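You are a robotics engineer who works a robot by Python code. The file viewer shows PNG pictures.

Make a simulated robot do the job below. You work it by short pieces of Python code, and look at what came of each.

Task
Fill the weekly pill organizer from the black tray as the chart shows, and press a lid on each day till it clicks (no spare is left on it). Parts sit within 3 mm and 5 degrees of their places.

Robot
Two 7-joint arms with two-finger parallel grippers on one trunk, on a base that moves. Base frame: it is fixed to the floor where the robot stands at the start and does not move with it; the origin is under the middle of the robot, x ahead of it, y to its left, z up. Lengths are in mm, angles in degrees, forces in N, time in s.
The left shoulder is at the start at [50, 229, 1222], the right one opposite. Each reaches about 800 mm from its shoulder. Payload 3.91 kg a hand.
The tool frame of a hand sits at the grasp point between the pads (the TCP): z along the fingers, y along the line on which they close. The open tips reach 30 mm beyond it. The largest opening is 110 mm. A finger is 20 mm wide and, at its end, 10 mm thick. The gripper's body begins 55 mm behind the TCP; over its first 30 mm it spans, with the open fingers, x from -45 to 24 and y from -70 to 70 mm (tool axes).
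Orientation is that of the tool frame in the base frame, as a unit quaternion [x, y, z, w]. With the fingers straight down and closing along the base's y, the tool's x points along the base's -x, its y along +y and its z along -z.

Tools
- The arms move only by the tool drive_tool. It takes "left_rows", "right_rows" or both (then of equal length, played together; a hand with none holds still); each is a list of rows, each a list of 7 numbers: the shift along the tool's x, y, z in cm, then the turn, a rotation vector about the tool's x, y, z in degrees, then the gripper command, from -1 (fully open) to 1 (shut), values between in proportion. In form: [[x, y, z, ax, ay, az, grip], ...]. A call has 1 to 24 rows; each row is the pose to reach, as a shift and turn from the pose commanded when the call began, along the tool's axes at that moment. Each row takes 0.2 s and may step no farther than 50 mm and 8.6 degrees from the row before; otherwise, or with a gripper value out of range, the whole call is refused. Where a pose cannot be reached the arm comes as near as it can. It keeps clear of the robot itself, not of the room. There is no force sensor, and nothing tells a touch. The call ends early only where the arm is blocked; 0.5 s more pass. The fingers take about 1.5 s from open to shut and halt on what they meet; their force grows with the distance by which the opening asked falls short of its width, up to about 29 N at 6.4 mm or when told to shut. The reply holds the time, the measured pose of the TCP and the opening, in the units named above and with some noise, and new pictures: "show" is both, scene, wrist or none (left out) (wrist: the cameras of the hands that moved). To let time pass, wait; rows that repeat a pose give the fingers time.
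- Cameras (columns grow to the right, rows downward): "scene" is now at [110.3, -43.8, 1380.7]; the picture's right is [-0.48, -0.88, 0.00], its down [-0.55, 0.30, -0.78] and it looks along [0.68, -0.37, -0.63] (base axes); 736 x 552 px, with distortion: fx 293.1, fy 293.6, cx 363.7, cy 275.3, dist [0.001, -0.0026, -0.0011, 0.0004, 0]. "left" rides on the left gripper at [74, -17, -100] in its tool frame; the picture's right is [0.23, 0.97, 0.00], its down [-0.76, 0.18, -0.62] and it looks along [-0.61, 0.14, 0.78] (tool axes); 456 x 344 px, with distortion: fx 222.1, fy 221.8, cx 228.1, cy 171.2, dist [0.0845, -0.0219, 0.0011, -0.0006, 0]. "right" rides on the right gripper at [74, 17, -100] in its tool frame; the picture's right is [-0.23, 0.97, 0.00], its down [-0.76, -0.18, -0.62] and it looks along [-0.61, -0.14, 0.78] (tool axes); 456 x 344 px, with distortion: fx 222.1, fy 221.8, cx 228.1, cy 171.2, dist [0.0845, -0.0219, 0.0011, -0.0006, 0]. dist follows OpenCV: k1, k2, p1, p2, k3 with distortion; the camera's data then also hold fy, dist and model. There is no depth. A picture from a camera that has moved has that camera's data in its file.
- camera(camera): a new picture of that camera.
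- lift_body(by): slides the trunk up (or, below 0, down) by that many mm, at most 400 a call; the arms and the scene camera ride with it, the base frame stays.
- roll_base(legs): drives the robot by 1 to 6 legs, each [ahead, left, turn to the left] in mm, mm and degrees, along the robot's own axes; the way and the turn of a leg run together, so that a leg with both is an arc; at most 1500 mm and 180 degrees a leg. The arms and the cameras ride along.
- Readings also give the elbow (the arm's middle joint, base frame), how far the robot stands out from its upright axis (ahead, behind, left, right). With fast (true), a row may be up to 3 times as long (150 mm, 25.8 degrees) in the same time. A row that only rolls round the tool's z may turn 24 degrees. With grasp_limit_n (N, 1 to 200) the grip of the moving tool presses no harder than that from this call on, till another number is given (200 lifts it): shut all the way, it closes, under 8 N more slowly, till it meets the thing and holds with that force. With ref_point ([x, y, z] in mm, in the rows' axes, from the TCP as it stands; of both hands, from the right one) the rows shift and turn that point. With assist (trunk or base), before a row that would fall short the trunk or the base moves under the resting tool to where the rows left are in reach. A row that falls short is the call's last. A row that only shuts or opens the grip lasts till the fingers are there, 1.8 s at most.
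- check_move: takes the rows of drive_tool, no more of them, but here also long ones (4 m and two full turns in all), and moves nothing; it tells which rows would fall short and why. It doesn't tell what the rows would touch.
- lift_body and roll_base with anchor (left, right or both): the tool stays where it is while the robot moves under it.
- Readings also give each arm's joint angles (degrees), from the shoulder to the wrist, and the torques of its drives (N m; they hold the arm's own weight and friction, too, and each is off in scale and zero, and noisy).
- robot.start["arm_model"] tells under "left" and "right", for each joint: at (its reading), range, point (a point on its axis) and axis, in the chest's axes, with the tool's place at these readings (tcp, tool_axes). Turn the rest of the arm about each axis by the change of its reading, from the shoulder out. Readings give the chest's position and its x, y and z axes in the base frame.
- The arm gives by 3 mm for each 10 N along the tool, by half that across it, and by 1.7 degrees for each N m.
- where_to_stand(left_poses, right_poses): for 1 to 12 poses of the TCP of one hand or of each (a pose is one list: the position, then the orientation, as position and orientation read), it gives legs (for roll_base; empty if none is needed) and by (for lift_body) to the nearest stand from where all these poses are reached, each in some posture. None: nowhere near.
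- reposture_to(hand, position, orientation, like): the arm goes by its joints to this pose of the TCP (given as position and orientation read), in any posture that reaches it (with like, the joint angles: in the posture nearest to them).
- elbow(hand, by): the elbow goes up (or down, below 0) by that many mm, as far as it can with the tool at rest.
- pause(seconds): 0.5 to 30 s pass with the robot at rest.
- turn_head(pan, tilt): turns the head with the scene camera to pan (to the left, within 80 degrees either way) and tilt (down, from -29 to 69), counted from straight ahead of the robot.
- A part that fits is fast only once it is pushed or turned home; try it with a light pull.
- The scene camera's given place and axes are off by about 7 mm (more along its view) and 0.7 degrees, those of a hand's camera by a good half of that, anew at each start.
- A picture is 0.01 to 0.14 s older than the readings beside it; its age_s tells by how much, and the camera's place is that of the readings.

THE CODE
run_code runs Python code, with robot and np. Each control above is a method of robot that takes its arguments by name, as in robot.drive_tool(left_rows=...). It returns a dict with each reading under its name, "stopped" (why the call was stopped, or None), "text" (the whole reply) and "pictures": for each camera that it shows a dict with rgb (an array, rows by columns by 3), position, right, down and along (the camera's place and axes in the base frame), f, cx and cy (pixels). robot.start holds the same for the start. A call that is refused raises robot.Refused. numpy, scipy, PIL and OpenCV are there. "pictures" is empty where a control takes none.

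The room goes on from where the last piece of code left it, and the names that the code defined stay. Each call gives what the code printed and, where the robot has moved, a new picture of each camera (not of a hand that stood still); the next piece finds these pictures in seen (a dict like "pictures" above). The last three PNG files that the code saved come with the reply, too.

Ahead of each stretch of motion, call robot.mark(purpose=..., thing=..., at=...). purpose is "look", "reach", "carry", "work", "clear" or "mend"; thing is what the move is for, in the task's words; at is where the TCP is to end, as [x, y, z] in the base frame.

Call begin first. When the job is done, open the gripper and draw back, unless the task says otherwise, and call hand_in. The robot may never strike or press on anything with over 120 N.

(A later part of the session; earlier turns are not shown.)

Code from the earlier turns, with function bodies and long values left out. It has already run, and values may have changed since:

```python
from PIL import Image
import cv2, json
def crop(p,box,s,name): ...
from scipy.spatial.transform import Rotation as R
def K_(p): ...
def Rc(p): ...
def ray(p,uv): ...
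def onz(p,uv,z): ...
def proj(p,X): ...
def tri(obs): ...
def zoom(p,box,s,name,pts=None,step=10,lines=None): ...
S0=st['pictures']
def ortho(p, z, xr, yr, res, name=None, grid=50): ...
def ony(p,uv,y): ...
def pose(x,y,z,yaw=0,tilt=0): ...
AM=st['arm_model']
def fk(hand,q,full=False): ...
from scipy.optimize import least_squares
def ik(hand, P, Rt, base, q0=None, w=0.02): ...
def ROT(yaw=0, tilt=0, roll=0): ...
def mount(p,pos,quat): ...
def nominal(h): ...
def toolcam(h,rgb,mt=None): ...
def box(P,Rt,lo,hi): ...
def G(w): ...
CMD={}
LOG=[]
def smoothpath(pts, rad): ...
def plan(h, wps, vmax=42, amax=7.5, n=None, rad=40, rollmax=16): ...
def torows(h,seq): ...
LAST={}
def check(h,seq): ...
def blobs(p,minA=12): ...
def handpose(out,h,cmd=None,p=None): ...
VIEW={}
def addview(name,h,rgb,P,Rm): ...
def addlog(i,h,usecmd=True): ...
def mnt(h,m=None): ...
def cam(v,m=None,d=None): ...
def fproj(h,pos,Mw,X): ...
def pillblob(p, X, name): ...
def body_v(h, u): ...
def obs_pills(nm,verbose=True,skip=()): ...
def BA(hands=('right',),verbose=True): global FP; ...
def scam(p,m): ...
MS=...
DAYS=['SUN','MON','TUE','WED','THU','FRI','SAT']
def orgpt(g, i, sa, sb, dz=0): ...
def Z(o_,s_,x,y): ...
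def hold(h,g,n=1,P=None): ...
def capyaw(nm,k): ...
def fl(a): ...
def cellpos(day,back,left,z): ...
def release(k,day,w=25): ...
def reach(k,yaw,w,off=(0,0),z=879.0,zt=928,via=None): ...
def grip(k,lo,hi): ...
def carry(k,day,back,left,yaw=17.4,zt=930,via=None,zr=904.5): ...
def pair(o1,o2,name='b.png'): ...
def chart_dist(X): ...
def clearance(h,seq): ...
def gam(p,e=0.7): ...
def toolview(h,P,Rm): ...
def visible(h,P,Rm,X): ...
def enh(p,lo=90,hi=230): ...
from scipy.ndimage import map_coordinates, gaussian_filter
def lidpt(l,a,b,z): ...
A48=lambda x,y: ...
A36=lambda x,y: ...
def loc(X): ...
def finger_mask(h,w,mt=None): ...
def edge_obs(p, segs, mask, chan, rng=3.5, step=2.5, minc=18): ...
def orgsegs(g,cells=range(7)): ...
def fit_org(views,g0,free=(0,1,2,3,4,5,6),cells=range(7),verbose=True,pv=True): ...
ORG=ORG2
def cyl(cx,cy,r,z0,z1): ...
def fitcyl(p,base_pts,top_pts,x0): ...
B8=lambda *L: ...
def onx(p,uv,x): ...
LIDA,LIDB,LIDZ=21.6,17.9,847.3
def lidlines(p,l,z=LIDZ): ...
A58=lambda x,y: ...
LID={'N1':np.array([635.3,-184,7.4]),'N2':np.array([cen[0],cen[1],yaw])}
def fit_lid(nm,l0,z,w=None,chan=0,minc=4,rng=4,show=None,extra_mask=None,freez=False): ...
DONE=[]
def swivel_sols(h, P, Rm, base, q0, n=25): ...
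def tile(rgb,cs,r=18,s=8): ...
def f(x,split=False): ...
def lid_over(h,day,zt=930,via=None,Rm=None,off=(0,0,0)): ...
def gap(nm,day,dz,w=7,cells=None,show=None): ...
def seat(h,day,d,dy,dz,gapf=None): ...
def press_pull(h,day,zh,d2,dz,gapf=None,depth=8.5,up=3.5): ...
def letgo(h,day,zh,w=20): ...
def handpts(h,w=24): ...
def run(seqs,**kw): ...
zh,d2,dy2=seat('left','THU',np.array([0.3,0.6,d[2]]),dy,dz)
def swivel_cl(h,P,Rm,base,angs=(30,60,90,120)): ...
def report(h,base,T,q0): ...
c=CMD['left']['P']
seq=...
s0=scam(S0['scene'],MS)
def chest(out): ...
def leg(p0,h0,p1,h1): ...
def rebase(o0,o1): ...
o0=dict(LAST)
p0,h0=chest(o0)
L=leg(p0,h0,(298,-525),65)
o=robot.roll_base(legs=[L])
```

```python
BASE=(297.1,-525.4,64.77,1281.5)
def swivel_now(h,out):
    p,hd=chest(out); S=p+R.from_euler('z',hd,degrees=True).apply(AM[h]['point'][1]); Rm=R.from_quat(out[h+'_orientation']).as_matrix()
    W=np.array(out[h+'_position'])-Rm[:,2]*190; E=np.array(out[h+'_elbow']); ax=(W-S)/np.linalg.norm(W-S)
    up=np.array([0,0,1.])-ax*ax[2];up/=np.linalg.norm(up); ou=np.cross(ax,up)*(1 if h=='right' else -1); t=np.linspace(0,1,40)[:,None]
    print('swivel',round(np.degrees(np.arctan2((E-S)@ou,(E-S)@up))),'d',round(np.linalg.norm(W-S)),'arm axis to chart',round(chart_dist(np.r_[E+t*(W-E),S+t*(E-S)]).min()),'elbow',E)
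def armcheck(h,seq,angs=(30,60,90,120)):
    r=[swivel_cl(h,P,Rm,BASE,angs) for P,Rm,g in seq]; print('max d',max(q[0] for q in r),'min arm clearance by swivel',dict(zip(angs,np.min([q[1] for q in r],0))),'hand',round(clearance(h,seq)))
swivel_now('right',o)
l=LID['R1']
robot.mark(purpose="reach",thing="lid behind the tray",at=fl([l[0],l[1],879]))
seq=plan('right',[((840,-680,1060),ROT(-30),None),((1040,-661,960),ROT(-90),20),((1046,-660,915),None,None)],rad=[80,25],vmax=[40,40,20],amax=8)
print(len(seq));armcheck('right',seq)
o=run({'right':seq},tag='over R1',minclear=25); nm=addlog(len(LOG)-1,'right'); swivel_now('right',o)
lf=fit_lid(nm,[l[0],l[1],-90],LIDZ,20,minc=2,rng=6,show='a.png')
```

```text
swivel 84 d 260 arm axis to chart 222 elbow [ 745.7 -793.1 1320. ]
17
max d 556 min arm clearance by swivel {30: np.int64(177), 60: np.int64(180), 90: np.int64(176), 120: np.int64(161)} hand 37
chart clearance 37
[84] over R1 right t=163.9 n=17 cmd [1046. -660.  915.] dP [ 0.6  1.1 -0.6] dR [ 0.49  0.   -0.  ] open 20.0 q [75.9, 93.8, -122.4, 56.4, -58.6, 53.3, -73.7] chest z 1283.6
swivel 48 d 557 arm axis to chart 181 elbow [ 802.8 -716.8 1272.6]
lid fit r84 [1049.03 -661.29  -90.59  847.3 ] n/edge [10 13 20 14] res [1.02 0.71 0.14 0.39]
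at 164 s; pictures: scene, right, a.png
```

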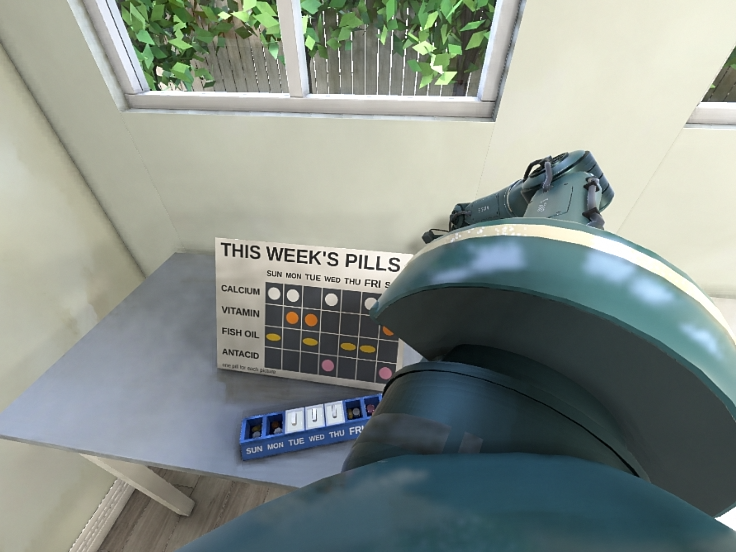

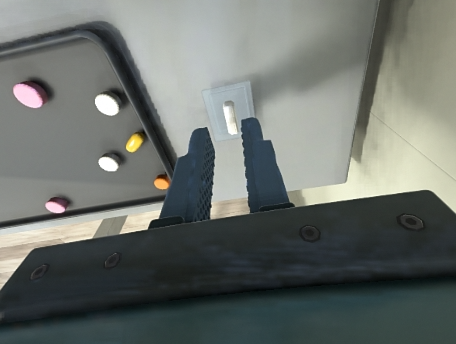

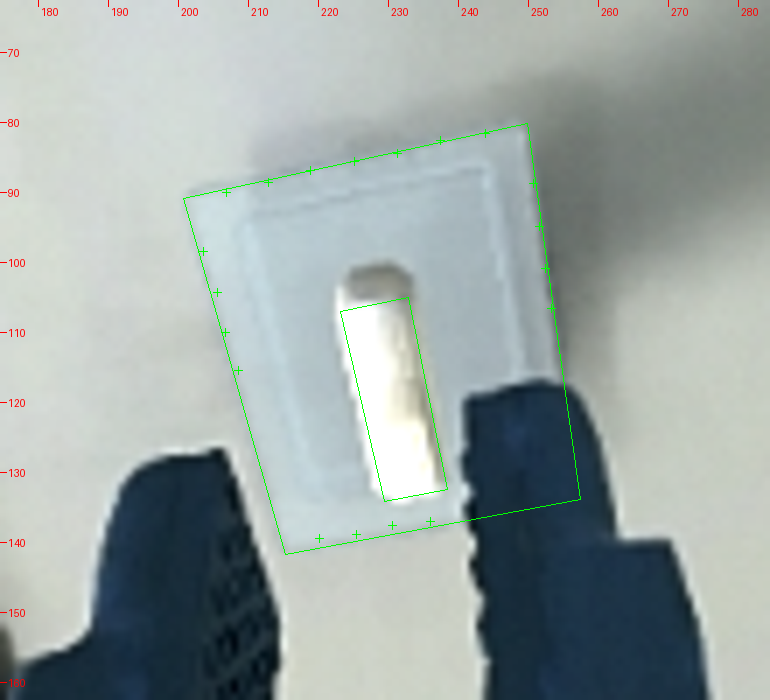

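```python
def tint(nm): 
    a=VIEW[nm]['rgb'].astype(float); return np.clip((a[...,2]-a[...,0])*4,-40,70)+a[...,2]*0.5
lf=fit_lid(nm,lf,LIDZ,20,chan=tint(nm),minc=2,show='b.png')
X=CMD['right']['P'][:2]+(lf[:2]-VIEW[nm]['P'][:2]); print(X,VIEW[nm]['P'])
zg=879.3+(CMD['right']['P'][2]-VIEW[nm]['P'][2])*0.5
o=run({'right':plan('right',[((*X,897),ROT(lf[2]),None),((*X,zg),None,None)],rad=8,vmax=16)},tag='at R1',show='wrist'); nm=addlog(len(LOG)-1,'right')
lf=fit_lid(nm,lf,LIDZ,20,chan=tint(nm),minc=2,show='a.png'); e=VIEW[nm]['R'].T@(np.r_[lf[:2],LIDZ]-VIEW[nm]['P']); print('lid in tool',e,o['right_joint torques'],LOG[-2]['out']['right_joint torques'])
```

```text
lid fit r84 [1048.93 -660.98  -90.43  847.3 ] n/edge [11 14 20 14] res [-0.15  0.16 -0.11  0.15]
[1048.62131314 -661.4626136 ] [1046.30713114 -659.51327899  914.52247357]
[85] at R1 right t=165.0 n=4 cmd [1048.6 -661.5  879.5] dP [-0.5  0.1  0.1] dR [ 0.32 -0.    0.1 ] open 20.0 q [68.6, 86.3, -128.8, 49.0, -41.6, 47.8, -81.4] chest z 1283.6
lid fit r85 [1048.38 -661.86  -90.27  847.3 ] n/edge [10  4 20  5] res [-0.34  0.17 -0.09  0.08]
lid in tool [-0.39820307  0.12637226 31.84560246] [2.65, 5.28, 1.65, -3.14, 0.08, -0.12, -0.01] [2.07, 3.66, 3.37, -2.79, 0.04, -0.1, -0.02]
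at 165 s; pictures: scene, right, b.png, a.png
```

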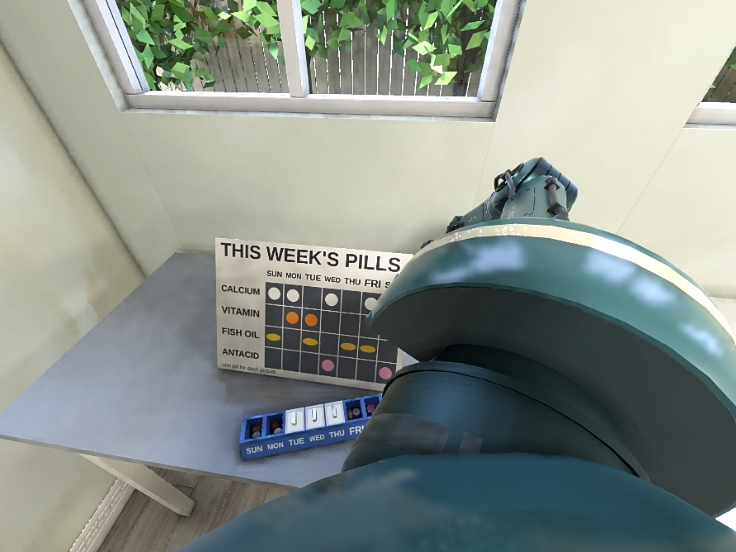

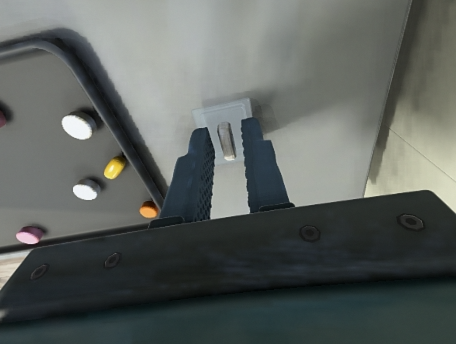

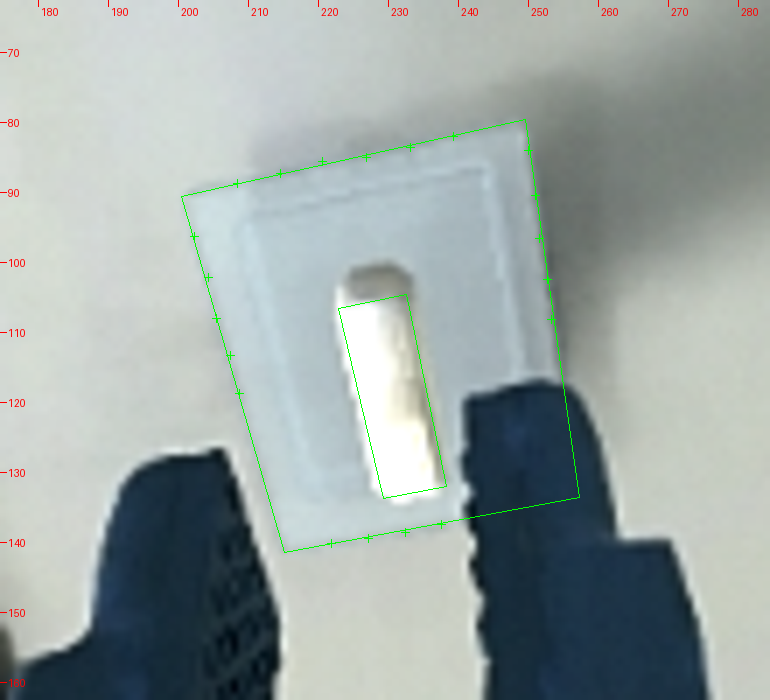

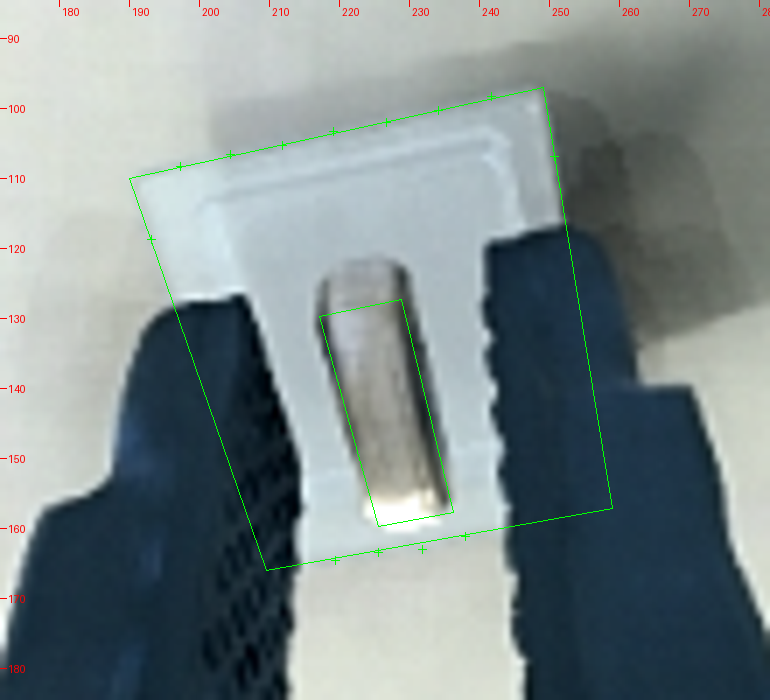

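```python
o=run({'right':hold('right',1.0)},tag='grip R1',grasp_limit_n=25,show='wrist')
assert 3<o['right_opening']<11
nm=addlog(len(LOG)-1,'right'); dz=VIEW[nm]['P'][2]-LIDZ; print(dz)
def lid_path(h,day,pre,zt=934,Rm=None,off=(0,0,0),rad=None,vmax=None,amax=7.5):
    X=cellpos(day,0,0,916)+np.array(off)
    wps=pre+[((X[0],X[1],zt+off[2]),ROT(ORG[3]) if Rm is None else Rm,None),(X,None,None)]
    seq=plan(h,wps,rad=rad or [18]+[60]*(len(wps)-3)+[12],vmax=vmax or [25]+[45]*(len(wps)-2)+[15],amax=amax)
    robot.mark(purpose="carry",thing=f"lid to {day}",at=fl(X-[0,0,10]))
    return seq
c=CMD['right']['P']
seq=lid_path('right','MON',[((c[0],c[1],925),None,None),((860,-675,935),ROT(-50),None),((700,-590,938),ROT(-15),None)],amax=8)
print(len(seq));armcheck('right',seq)
o=run({'right':seq},tag='over MON',minclear=25); nm=addlog(len(LOG)-1,'right'); swivel_now('right',o)
d,dy,g=gap(nm,'MON',dz,show='a.png')
```

```text
[86] grip R1 right t=166.0 n=1 cmd [1048.6 -661.5  879.5] dP [-0.5 -0.2  0.1] dR [ 0.24 -0.08 -0.06] open 7.1 q [68.6, 86.4, -128.8, 49.1, -41.8, 47.7, -81.2] chest z 1283.6
31.831942250915063
21
max d 568 min arm clearance by swivel {30: np.int64(133), 60: np.int64(133), 90: np.int64(105), 120: np.int64(88)} hand 28
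chart clearance 28
[87] over MON right t=170.5 n=21 cmd [ 619.8 -292.5  916. ] dP [-0.2 -1.2  0.5] dR [0.34 0.05 0.45] open 7.0 q [72.5, 50.8, -105.2, 118.8, -115.1, 70.8, -59.3] chest z 1281.4
swivel 84 d 345 arm axis to chart 122 elbow [ 819.4 -492.5 1211.8]
r87 (93, 0.12, [0.0, 0.0, 0.0, 0.0, 0.0, 0.0])
lid fit r87 [ 619.36 -292.9    18.24  884.46] n/edge [ 0  3 20  6] res [0.   0.88 0.01 0.16]
org [ 643.35 -365.1   871.92   17.63] cell-lid [  1.01   0.09 -12.54] -0.61
at 171 s; pictures: scene, right, a.png
```

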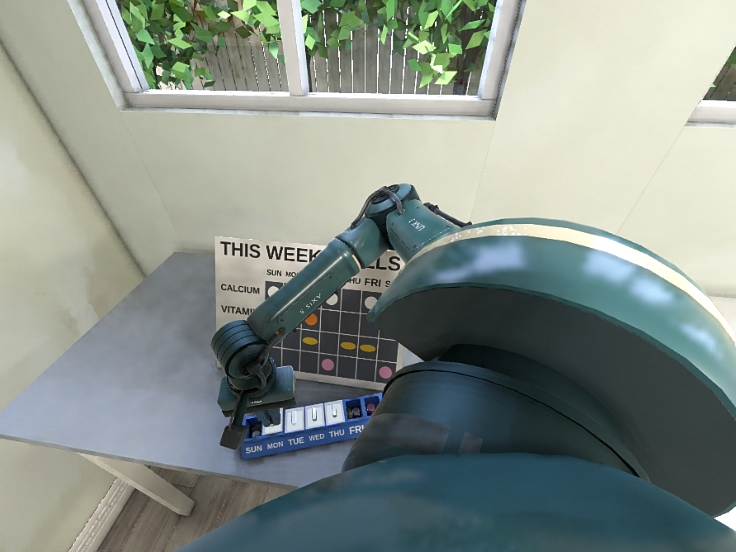

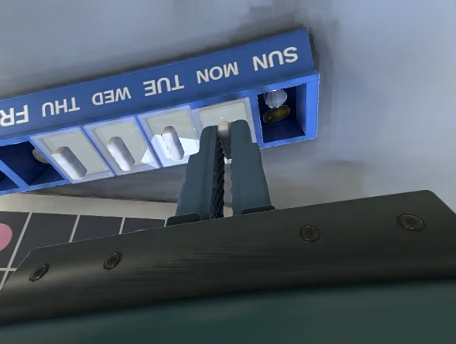

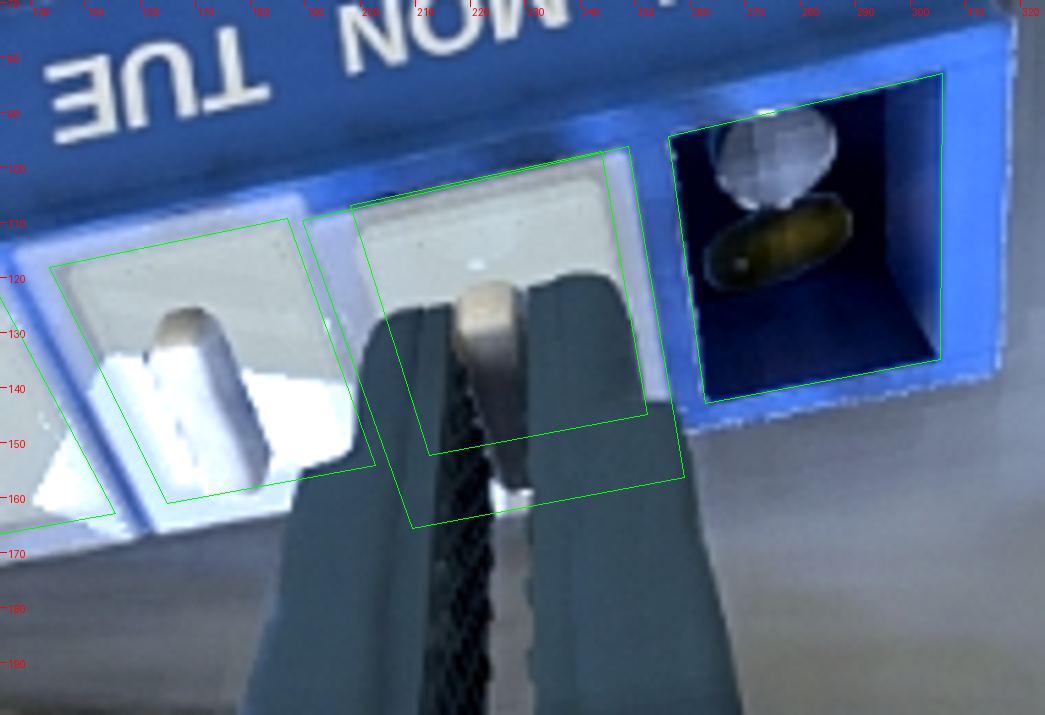

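```python
ORG[:2]=[643.2,-365.1];ORG[3]=17.55
zh,d2,dy2=seat('right','MON',np.array([0.7,0.0,d[2]]),dy,dz); print(zh)
if np.hypot(*d2[:2])<1.3 and d2[2]>-4.6:
    dp,du=press_pull('right','MON',zh,d2*[.2,.2,1],dz)
```

```text
[88] set MON right t=171.4 n=4 cmd [ 620.5 -292.5  904.3] dP [ 0.  -0.9  3.1] dR [0.11 0.02 0.23] open 7.0 q [71.4, 50.1, -105.5, 117.3, -115.6, 70.1, -59.1] chest z 1279.9
[7.42, 0.41, 3.52, 1.41, -0.08, -0.42, 0.09]
r88 (80, 0.09, [0.0, 0.0, 0.0, 0.0, 0.0, 0.0])
lid fit r88 [ 620.09 -293.11   17.62  874.8 ] n/edge [ 0  5 20  7] res [0.   0.3  0.01 0.16]
org [ 643.11 -364.98  871.34   17.55] cell-lid [ 0.15  0.46 -3.46] -0.07
905.7583991991455
[89] press MON right t=172.2 n=3 cmd [ 620.5 -292.4  897.3] dP [-0.8  0.7  9.3] dR [0.11 0.02 0.23] open 7.0 q [71.2, 50.0, -105.5, 117.0, -115.7, 69.9, -59.3] chest z 1281.1
[4.64, -0.27, 1.18, -0.39, -0.31, -1.04, 0.01]
r89 (79, 0.08, [0.0, 0.0, 0.0, 0.0, 0.0, 0.0])
lid fit r89 [ 619.16 -292.38   17.61  874.41] n/edge [ 0  5 20  6] res [0.   0.2  0.   0.13]
org [ 642.63 -364.36  872.1    17.63] cell-lid [ 0.49  0.3  -2.3 ] 0.03
[90] pull MON right t=173.2 n=3 cmd [ 620.5 -292.4  909.3] dP [-0.5 -0.1 -1. ] dR [0.1  0.13 0.35] open 7.0 q [71.4, 50.4, -105.3, 117.7, -115.6, 70.3, -59.1] chest z 1279.7
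[10.6, 1.86, 5.38, 2.98, -0.07, 0.03, 0.1]
r90 (80, 0.26, [0.0, 0.0, 0.0, 0.0, 0.0, 0.0])
lid fit r90 [ 618.45 -293.42   17.45  876.39] n/edge [ 0  5 20  7] res [0.   0.24 0.04 0.1 ]
org [ 642.05 -364.95  872.73   17.38] cell-lid [ 0.95  0.86 -3.65] -0.07
at 173 s; pictures: scene, right, a.png, b.png
```

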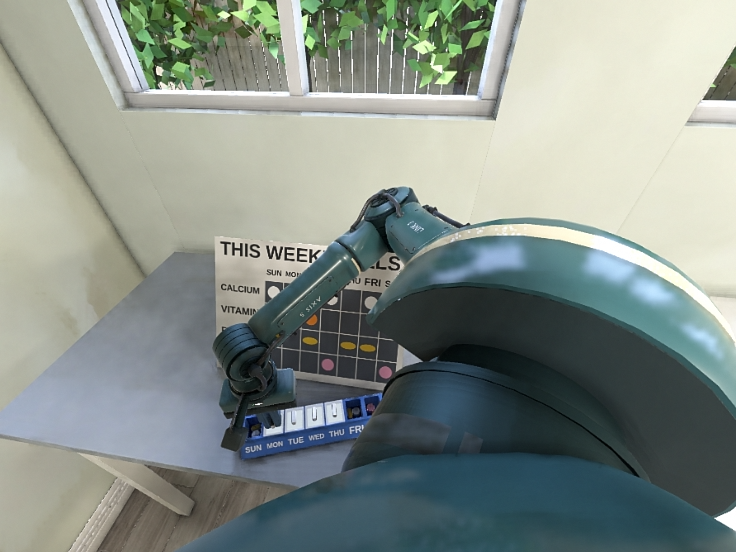

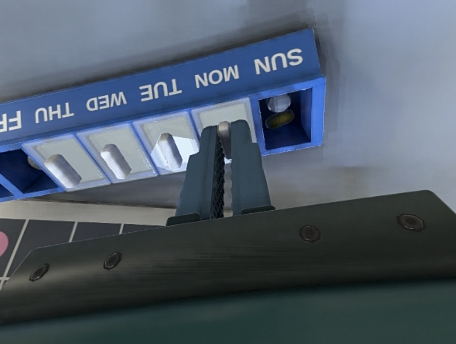

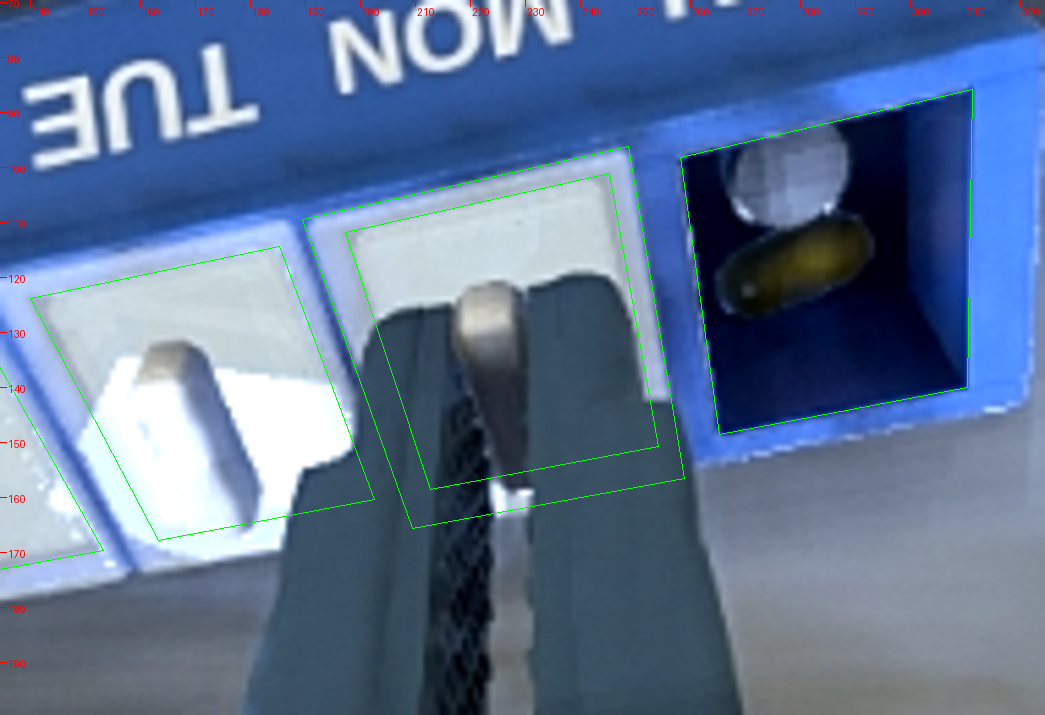

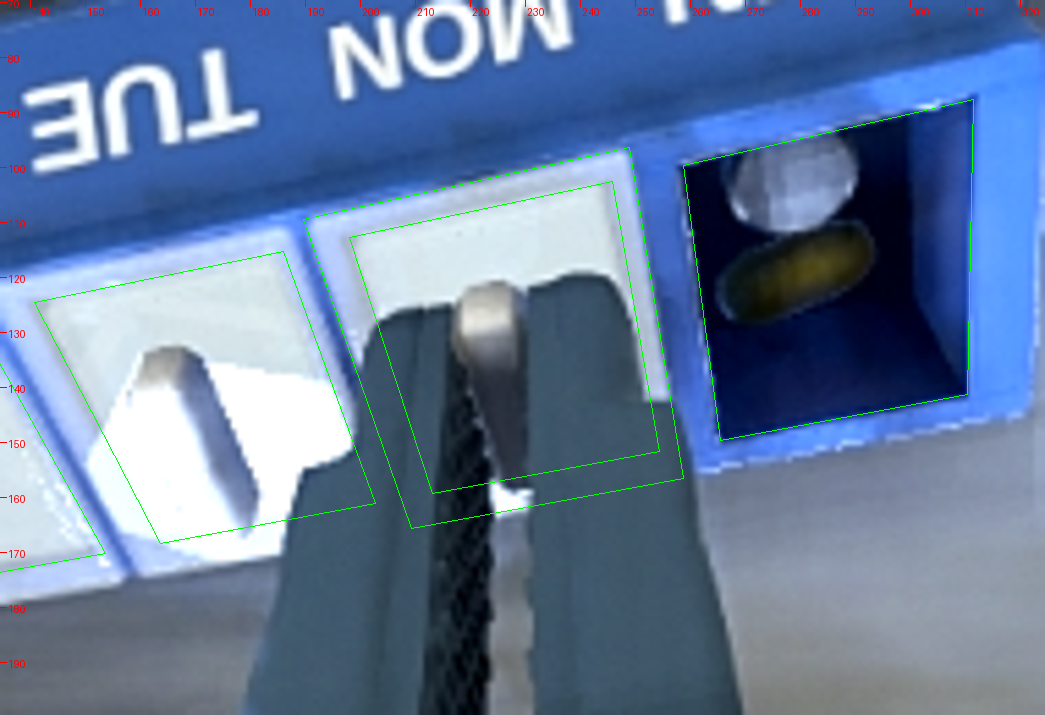

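```python
def shift(a,b,box):
    A=cv2.cvtColor(VIEW[a]['rgb'],cv2.COLOR_RGB2GRAY).astype(np.float32);B=cv2.cvtColor(VIEW[b]['rgb'],cv2.COLOR_RGB2GRAY).astype(np.float32)
    m=np.zeros(A.shape,np.uint8);m[box[1]:box[3],box[0]:box[2]]=1
    T=A[box[1]:box[3],box[0]:box[2]]; W=np.array([[1,0,box[0]],[0,1,box[1]]],np.float32)
    _,W=cv2.findTransformECC(T,B,W,cv2.MOTION_TRANSLATION,(3,100,1e-5),None,1); return np.round(W[:,2]-box[:2],2)
for a,b in(('r89','r88'),('r89','r90'),('r63','r62'),('r63','r64')):
    print(a,b,'label',shift(a,b,(190,62,245,92)),'right cell',shift(a,b,(255,80,320,110)),'far label',shift(a,b,(40,85,90,115)),'hand dz',round(VIEW[b]['P'][2]-VIEW[a]['P'][2],1))
p=cam('r89');X=cellpos('MON',-30,0,860);print('label shift per mm of lift',proj(p,X-[0,0,1])-proj(p,X))
```

```text
r89 r88 label [ 0.4 -1.1] right cell [ 0.06 -1.14] far label [ 1.18 -1.24] hand dz 0.4
r89 r90 label [ 0.46 -0.13] right cell [0.49 0.13] far label [ 1.47 -0.79] hand dz 2.0
r63 r62 label [ 0.32 -0.42] right cell [ 0.04 -0.57] far label [ 1.04 -0.41] hand dz 1.4
r63 r64 label [ 0.09 -0.01] right cell [-0.02 -0.17] far label [ 0.05 -0.03] hand dz 1.5
label shift per mm of lift [ 0.06735229 -0.52270887]
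at 173 s; pictures: none, as the robot has not moved
```

```python
DONE.append('MON')
nm=letgo('right','MON',zh)
l=LID['R2']; c=CMD['right']['P']
robot.mark(purpose="reach",thing="lid behind the chart's right end",at=fl([l[0],l[1],879]))
seq=plan('right',[((c[0],c[1],938),None,None),((700,-600,950),ROT(-5),None),((1010,-665,985),ROT(-40),None),((1040,-476,975),ROT(l[2]),20)],rad=[18,60,90],vmax=[25,46,46,42])
print(len(seq));armcheck('right',seq)
o=run({'right':seq},tag='over R2',minclear=25); nm=addlog(len(LOG)-1,'right'); swivel_now('right',o)
lf=fit_lid(nm,l,LIDZ,20,minc=2,rng=6,show='a.png')
```

```text
[91] release MON right t=174.0 n=3 cmd [ 620.5 -292.4  906.3] dP [-1.2 -1.  -0.3] dR [0.1  0.13 0.23] open 19.9 q [71.1, 50.3, -105.4, 117.5, -115.9, 70.0, -59.0] chest z 1279.9
20
max d 537 min arm clearance by swivel {30: np.int64(114), 60: np.int64(114), 90: np.int64(105), 120: np.int64(73)} hand 24
Traceback (most recent call last):
  File "code79", line 8, in <module>
    o=run({'right':seq},tag='over R2',minclear=25); nm=addlog(len(LOG)-1,'right'); swivel_now('right',o)
  File "code67", line 12, in run
    kw.setdefault('minclear',10); return _run2(seqs,**kw)
                                         ~~~~~^^^^^^^^^^^
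  File "code30", line 39, in run
    if 'every row is in reach' not in t: raise RuntimeError(h+': '+t)
                                         ^^^^^^^^^^^^^^^^^^^^^^^^^^^^
RuntimeError: right: right hand would fall short: row 7, 8 (row 7: joint 4 at its end (1 is at the shoulder); short by 36.0 mm and 2.0 degrees; another posture of the arm reaches the last pose; with assist the robot looks for a place from which the rows are in reach)
at 174 s; pictures: scene, right
```

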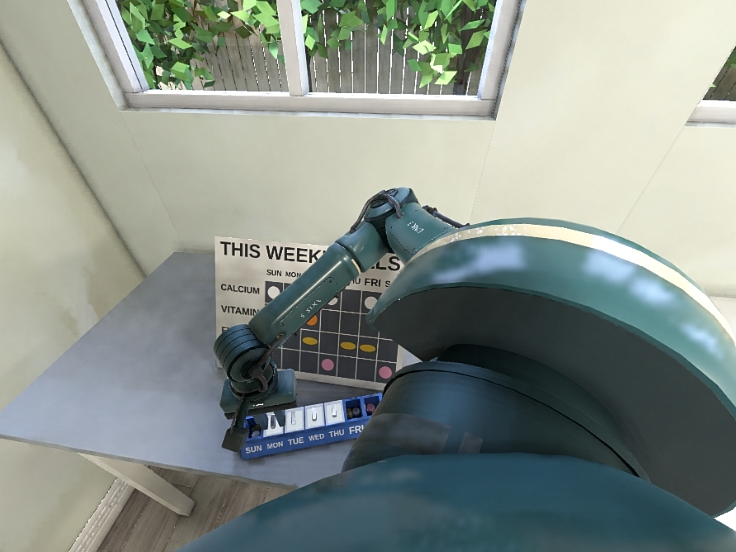

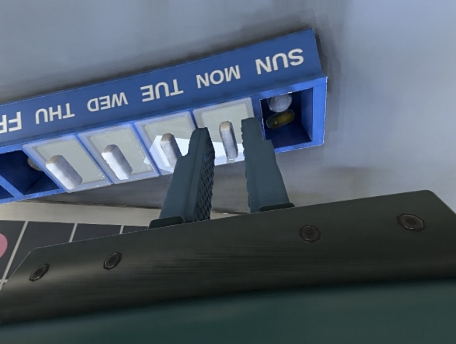

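```python
def ok(h,seq): return robot.check_move(**{h+'_rows':torows(h,seq[:24])})['text']
cands=[]
for vx,vy,vz in[(705,-590,932),(715,-600,932),(700,-615,930),(725,-610,935)]:
    seq=plan('right',[((c[0],c[1],935),None,None),((680,-450,932),ROT(8),None),((vx,vy,vz),ROT(-8),None),((1010,-675,970),ROT(-40),None),((1040,-476,975),ROT(l[2]),20)],rad=[16,60,45,90],vmax=[25,46,46,46,42])
    t=ok('right',seq); cl=clearance('right',seq); print(vx,vy,len(seq),round(cl),t[:120]); cands.append((('every' in t),cl,seq))
good=[q for q in cands if q[0]]
if good:
    seq=max(good,key=lambda q:q[1])[2]; armcheck('right',seq)
    o=run({'right':seq},tag='over R2',minclear=22); nm=addlog(len(LOG)-1,'right'); swivel_now('right',o)
    lf=fit_lid(nm,l,LIDZ,20,minc=2,rng=6,show='a.png')
```

```text
705 -590 20 24 every row is in reach
715 -600 20 29 every row is in reach
700 -615 21 37 every row is in reach
725 -610 20 33 every row is in reach
max d 537 min arm clearance by swivel {30: np.int64(120), 60: np.int64(120), 90: np.int64(104), 120: np.int64(73)} hand 37
chart clearance 37
[92] over R2 right t=178.6 n=21 cmd [1040. -476.  975.] dP [-0.3  0.9 -0.4] dR [0.15 0.31 0.01] open 19.9 q [64.7, 83.4, -84.3, 64.5, -83.7, 71.3, -82.0] chest z 1280.2
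swivel 74 d 537 arm axis to chart 126 elbow [ 823.1 -659.3 1259.1]
lid fit r92 [1049.2  -473.14  -55.36  847.3 ] n/edge [20 25 20 25] res [-0.16  0.19 -0.12  0.19]
at 179 s; pictures: scene, right, a.png
```

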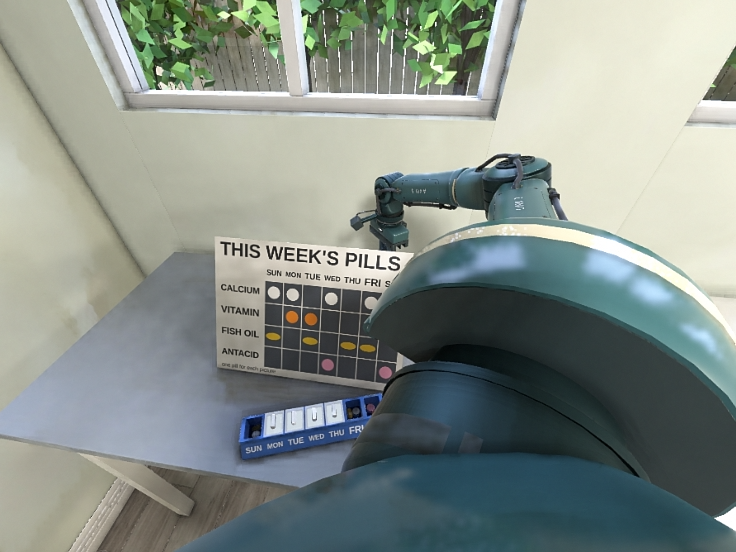

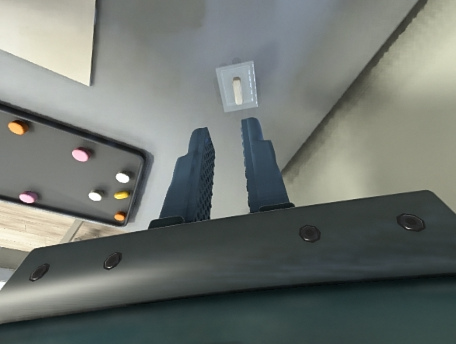

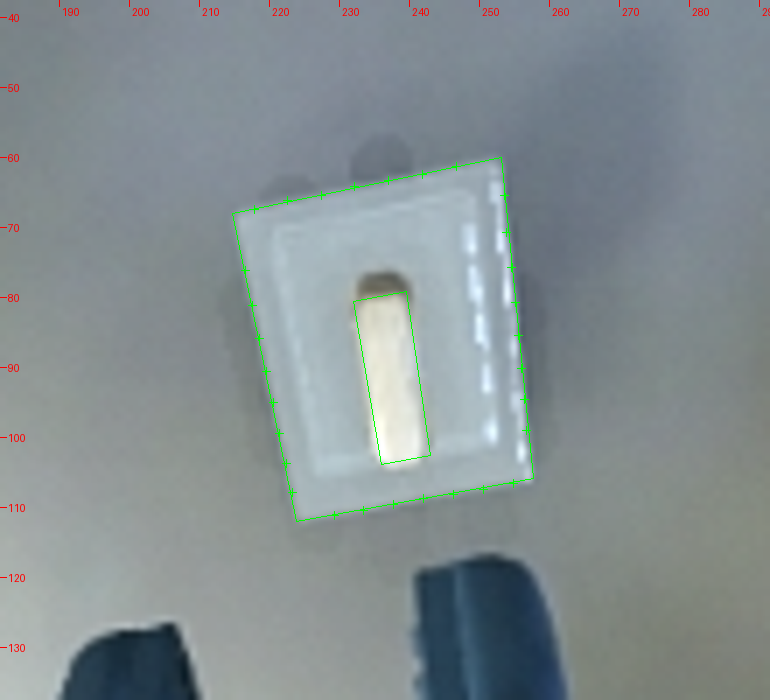

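```python
X=CMD['right']['P'][:2]+(lf[:2]-VIEW[nm]['P'][:2]); print(X,VIEW[nm]['P'])
seq=plan('right',[((*X,915),ROT(lf[2]),None),((*X,879.5),None,None)],rad=15,vmax=[30,16]); armcheck('right',seq,(45,60,75,90))
o=run({'right':seq},tag='at R2',show='wrist'); nm=addlog(len(LOG)-1,'right'); swivel_now('right',o)
lf=fit_lid(nm,lf,LIDZ,20,minc=2,show='a.png'); e=VIEW[nm]['R'].T@(np.r_[lf[:2],LIDZ]-VIEW[nm]['P']); print('lid in tool',e,o['right_joint torques'])
```

```text
[1049.44719392 -473.45299045] [1039.74798831 -475.68782603  974.71499492]
max d 575 min arm clearance by swivel {45: np.int64(82), 60: np.int64(74), 75: np.int64(64), 90: np.int64(54)} hand 100
[93] at R2 right t=180.1 n=6 cmd [1049.4 -473.5  879.5] dP [0.3 1.2 0.1] dR [ 0.3  -0.16  0.08] open 20.1 q [57.0, 71.9, -91.4, 47.9, -74.0, 58.9, -88.3] chest z 1281.0
swivel 63 d 574 arm axis to chart 72 elbow [ 826.3 -612.3 1217.6]
lid fit r93 [1048.6  -472.55  -54.97  847.3 ] n/edge [10  4 20  6] res [-0.48  0.06 -0.1   0.01]
lid in tool [ 0.70173011 -0.32081999 32.11628125] [7.46, 7.58, 3.64, -1.05, -0.12, -0.08, 0.05]
at 180 s; pictures: scene, right, a.png
```

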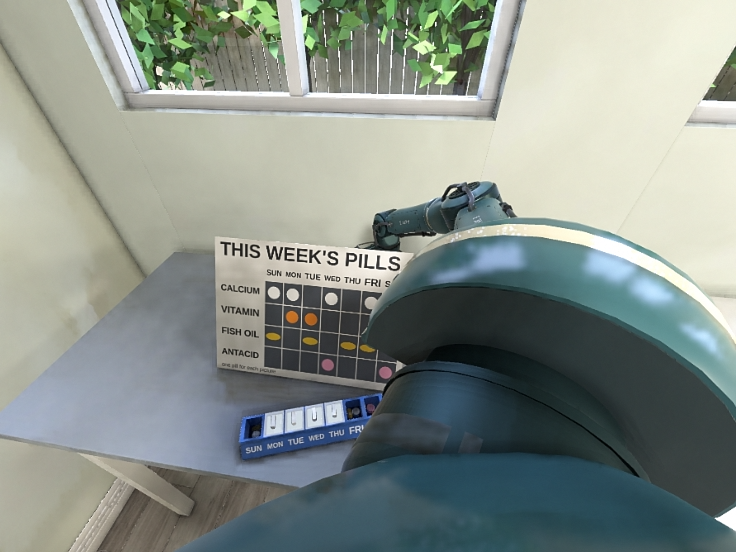

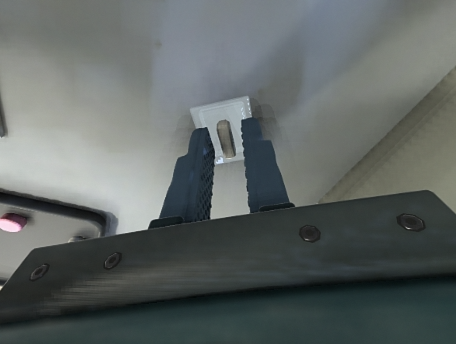

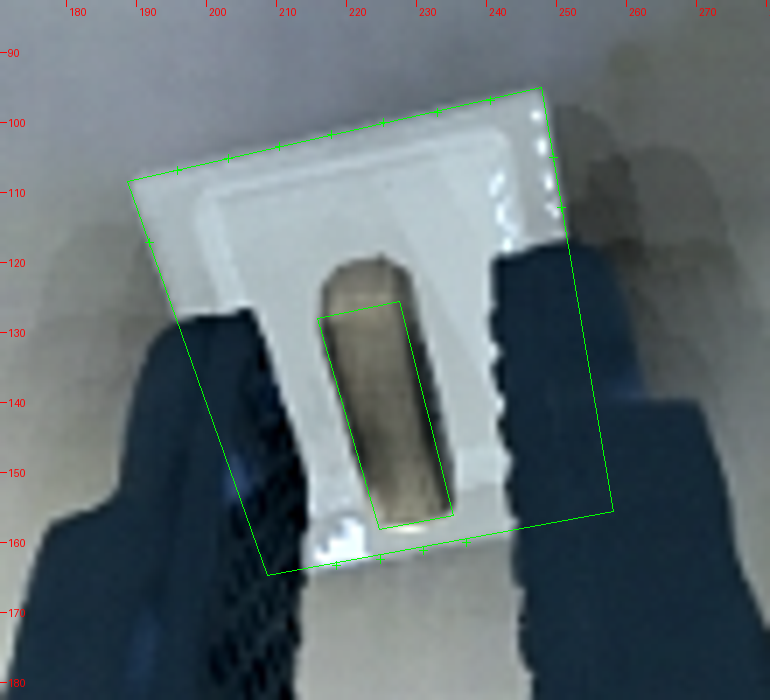

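```python
REF={}
for nm_,w_,cells in [('r4',15,range(7)),('r20',8,range(7)),('r57',15,range(7)),('r61',7,[0,1,2,4,5,6]),('r87',7,[0,5,6]),('r12',8,range(7)),('l69',7,[0,1,4,5,6]),('l77',7,[0,1,5,6])]:
    g0=ORG.copy() if nm_ in('r87','l77') else np.r_[640.3,-365.9,872,17.6,ORG[4:]]
    REF[nm_]=(w_,fit_org([(nm_,w_)],g0,free=(0,1,2,3),cells=list(cells),pv=False,verbose=False))
def oframe(g):
    Rm=R.from_euler('z',g[3],degrees=True).as_matrix(); return np.array(g[:3]),Rm
def tolocal(nm_):
    c_,Rm=oframe(REF[nm_][1]); p=dict(cam(nm_)); 
    p.update(position=Rm.T@(p['position']-c_),right=Rm.T@p['right'],down=Rm.T@p['down'],along=Rm.T@p['along']); return p
PL={k:tolocal(k) for k in REF}
def labelimg(p,a0,z0,a1,z1,res=0.4):
    bs=np.arange(140,-140,-res); ts=np.linspace(0,1,70)
    T,B=np.meshgrid(ts,bs,indexing='ij'); X=np.c_[(a0+(a1-a0)*T).ravel(),B.ravel(),(z0+(z1-z0)*T).ravel()]
    uv=proj(p,X).astype(np.float32).reshape(T.shape+(2,)); return cv2.remap(p['rgb'],uv[...,0],uv[...,1],cv2.INTER_LINEAR)
print('SUN front-bottom',tri([(PL['r61'],(468.,8.))]+[(PL['r87'],(305,27.5))])[0] if 0 else tri([(PL['r57'],(235.5,52.5)),(PL['r87'],(305,27.5))]))
print('SUN back-top',tri([(PL['r87'],(316.3,136.3)),(PL['l69'],(335.5,176.5))]))
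Image.fromarray(np.vstack([labelimg(PL[k],-21.5,-3,-41,-28) for k in PL])).resize((1400,1120),Image.BICUBIC).save('a.png')
```

```text
SUN front-bottom (array([-41.26260795, 135.74013051, -30.25867569]), [array([0., 0.]), array([-0., -0.])])
SUN back-top (array([ 24.40562458, 137.62198221,  -3.76042727]), [array([0.2, 1. ]), array([ 0.2, -0.8])])
at 180 s; pictures: a.png
```

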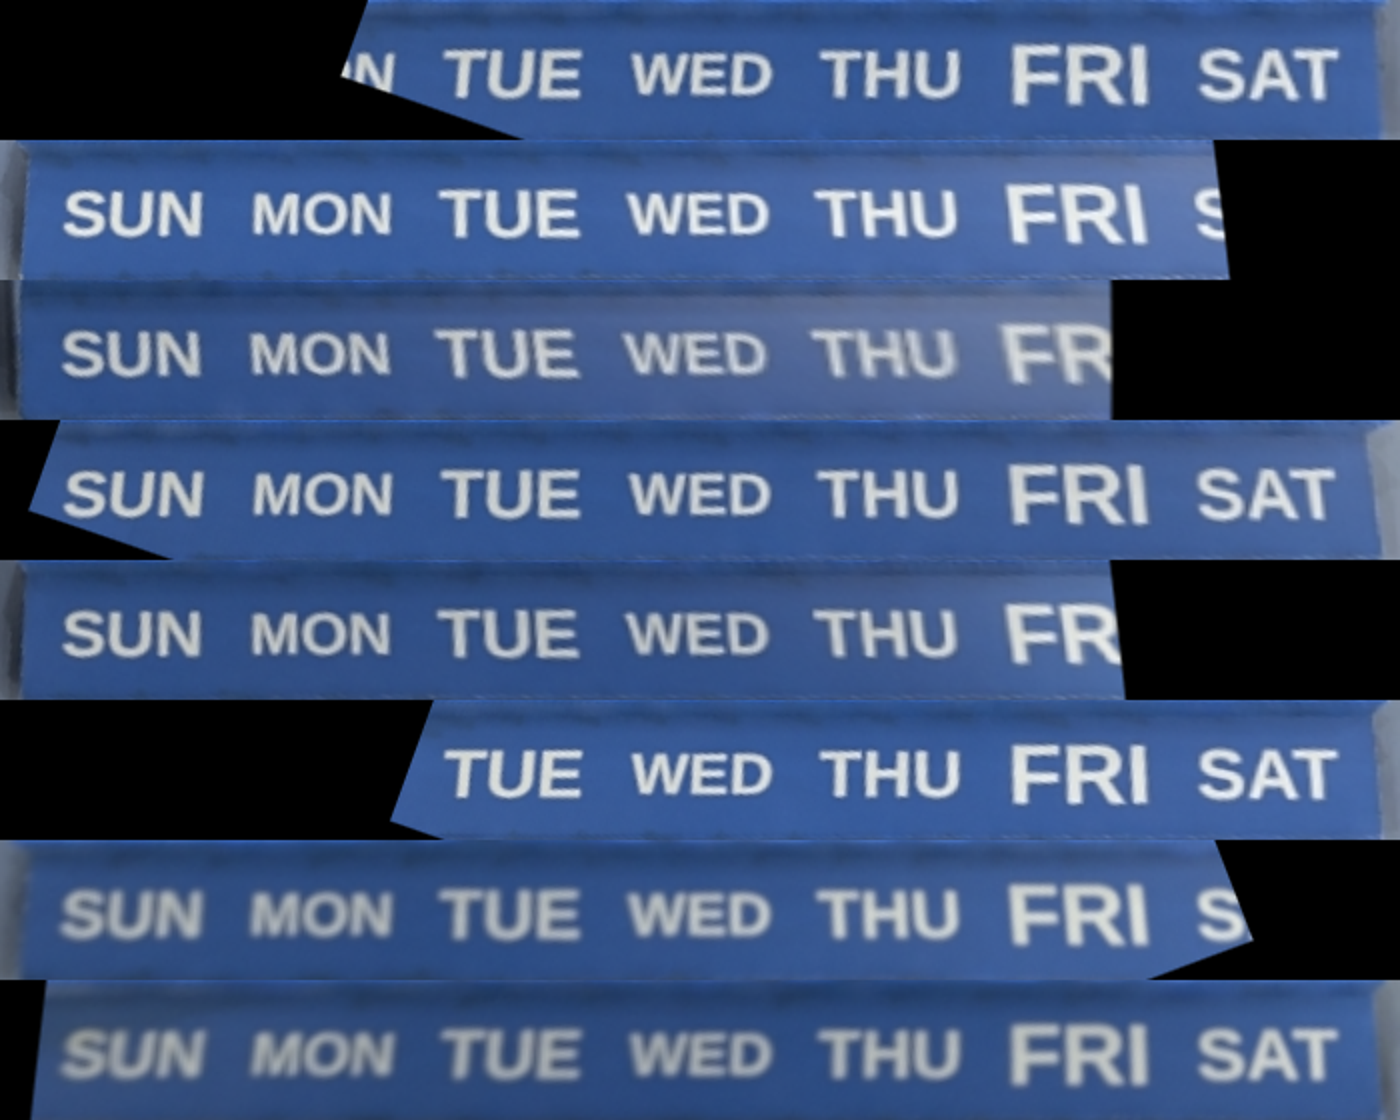

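```python
LP=[-21.5,-3,-41,-28]
def labpt(col,row): 
    t=row/69; return np.array([LP[0]+(LP[2]-LP[0])*t,140-0.4*col,LP[1]+(LP[3]-LP[1])*t])
def labgray(p): return gaussian_filter(labelimg(p,*LP)[...,0].astype(np.float32),1.0)
TG={0:labgray(PL['r20']),1:labgray(PL['r12'])}
WC=[66,161,255,349,443,538,633]
def word_obs(p):
    I=labgray(p); raw=labelimg(p,*LP).sum(2); out={}
    for i,cx in enumerate(WC):
        T=TG[0 if i<4 else 1][14:60,cx-42:cx+42]
        if (raw[10:64,max(cx-44,0):cx+44]==0).any(): continue
        sub=I[:,max(cx-62,0):cx+62]; m=cv2.matchTemplate(sub,T,cv2.TM_CCOEFF_NORMED); y,x=np.unravel_index(m.argmax(),m.shape)
        if m.max()<0.7: continue
        W=np.array([[1,0,x+max(cx-62,0)],[0,1,y]],np.float32)
        try: cc,W=cv2.findTransformECC(T,I,W,cv2.MOTION_TRANSLATION,(3,50,1e-4),None,1)
        except cv2.error: continue
        out[i]=proj(p,labpt(W[0,2]+42,W[1,2]+23))
    return out
WO={k:word_obs(p) for k,p in PL.items()}; WL={}
for i in range(7):
    X,e=tri([(PL[k],WO[k][i]) for k in PL if i in WO[k]]); WL[i]=X; print(DAYS[i],np.round(X,2),np.abs(e).max())
def loccam(p,g):
    c_,Rm=oframe(g); p=dict(p); p.update(position=Rm.T@(p['position']-c_),right=Rm.T@p['right'],down=Rm.T@p['down'],along=Rm.T@p['along']); return p
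def fit_words(nm_,g0,zsd=3):
    g=np.array(g0,float); p=cam(nm_)
    for it in range(2):
        ob=word_obs(loccam(p,g))
        def f(x): 
            q=loccam(p,x); return np.r_[np.concatenate([proj(q,WL[i])-uv for i,uv in ob.items()])/0.2,(x[2]-872)/zsd]
        so=least_squares(f,g[:4]); g[:4]=so.x
    return g,list(ob),np.abs(so.fun[:-1]).max()*0.2
for k in('r61','r87','l69','l77'): 
    g,ob,e=fit_words(k,ORG); print(k,np.round(g[:4]-REF[k][1][:4],2),ob,round(e,2))
for k in('r88','r89','r90','r91'):
    g,ob,e=fit_words(k,ORG); print(k,np.round(g[:4],2),ob,round(e,2))
```

```text
SUN [-31.88 113.89 -16.84] 0.3
MON [-31.85  75.73 -16.98] 0.2
TUE [-31.84  37.96 -17.05] 0.2
WED [-31.81   0.1  -17.19] 0.2
THU [-31.77 -37.08 -17.07] 0.2
FRI [-31.8  -75.27 -16.97] 0.2
SAT [ -31.83 -113.44  -16.97] 0.1
r61 [ 0.03 -0.07 -0.13  0.02] [1, 2, 3, 4, 5, 6] 0.06
r87 [0.03 0.04 0.01 0.01] [0, 1, 2, 3, 4] 0.05
l69 [-0.13  0.02  0.12  0.  ] [0, 1, 2, 3, 4, 5] 0.04
l77 [-0.06  0.07 -0.05 -0.01] [0, 1, 2, 3, 4, 5, 6] 0.08
r88 [ 643.21 -365.11  871.36   17.61] [0, 1, 2, 3, 4] 0.07
r89 [ 642.7  -364.49  872.1    17.68] [0, 1, 2, 3, 4] 0.03
r90 [ 642.04 -365.29  873.08   17.61] [0, 1, 2, 3, 4] 0.34
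r91 [ 642.73 -364.55  871.46   17.55] [0, 1, 2, 3, 4] 0.02
at 180 s; pictures: none, as the robot has not moved
```

```python
def gap(nm,day,dz,w=7,cells=None,show=None,guess=None):
    i=DAYS.index(day); g,ob,e=fit_words(nm,ORG)
    l=fit_lid(nm,[*(VIEW[nm]['P'][:2]+(guess if guess is not None else 0)),ORG[3]],VIEW[nm]['P'][2]-dz,w,minc=3)
    d=orgpt(g,i,0,0)-[l[0],l[1],l[3]]; print('org',np.round(g[:4],2),ob,round(e,2),'cell-lid',np.round(d,2),round(g[3]-l[2],2))
    if show:
        p=cam(nm); L=[proj(p,np.array([orgpt(g,k,a,b) for a,b in[(1,1),(1,-1),(-1,-1),(-1,1),(1,1)]])) for k in range(7)]
        zoom(enh(p,10,220),(135,70,325,200),5.5,show,lines=L+lidlines(p,l,l[3])[:1])
    return d,g[3]-l[2],g
o=run({'right':hold('right',1.0)},tag='grip R2',grasp_limit_n=25,show='wrist')
assert 3<o['right_opening']<11
nm=addlog(len(LOG)-1,'right'); dz=VIEW[nm]['P'][2]-LIDZ; print(dz)
c=CMD['right']['P']
seq=lid_path('right','SUN',[((c[0],c[1],950),None,None),((1010,-675,955),ROT(-40),None),((700,-615,935),ROT(-8),None),((678,-450,935),ROT(8),None)],rad=[35,90,45,60,12],vmax=[28,44,47,47,47,15],off=(0.7,0.5,0))
print(len(seq));armcheck('right',seq,(45,60,75,90))
o=run({'right':seq},tag='over SUN',minclear=22); nm=addlog(len(LOG)-1,'right'); swivel_now('right',o)
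d,dy,g=gap(nm,'SUN',dz,show='a.png')
```

```text
[94] grip R2 right t=180.9 n=1 cmd [1049.4 -473.5  879.5] dP [0.1 1.2 0.2] dR [ 0.2  -0.11  0.08] open 6.8 q [57.0, 72.0, -91.4, 48.0, -74.1, 58.9, -88.2] chest z 1280.9
32.16351790127396
23
max d 571 min arm clearance by swivel {45: np.int64(89), 60: np.int64(80), 75: np.int64(70), 90: np.int64(59)} hand 37
chart clearance 37
[95] over SUN right t=185.8 n=23 cmd [ 609.6 -256.1  916. ] dP [-2.  -0.7  0.3] dR [-0.02  0.11  0.28] open 6.7 q [68.2, 45.0, -97.5, 112.1, -113.6, 75.1, -61.8] chest z 1279.9
swivel 89 d 374 arm axis to chart 117 elbow [ 802.9 -470.3 1194.6]
lid fit r95 [ 607.2  -256.38   18.27  883.66] n/edge [ 0  6 20  8] res [0.   0.4  0.01 0.22]
org [ 642.78 -363.91  871.35   17.58] [0, 1, 2, 3] 0.03 cell-lid [  1.21   0.94 -12.31] -0.69
at 186 s; pictures: scene, right, a.png
```

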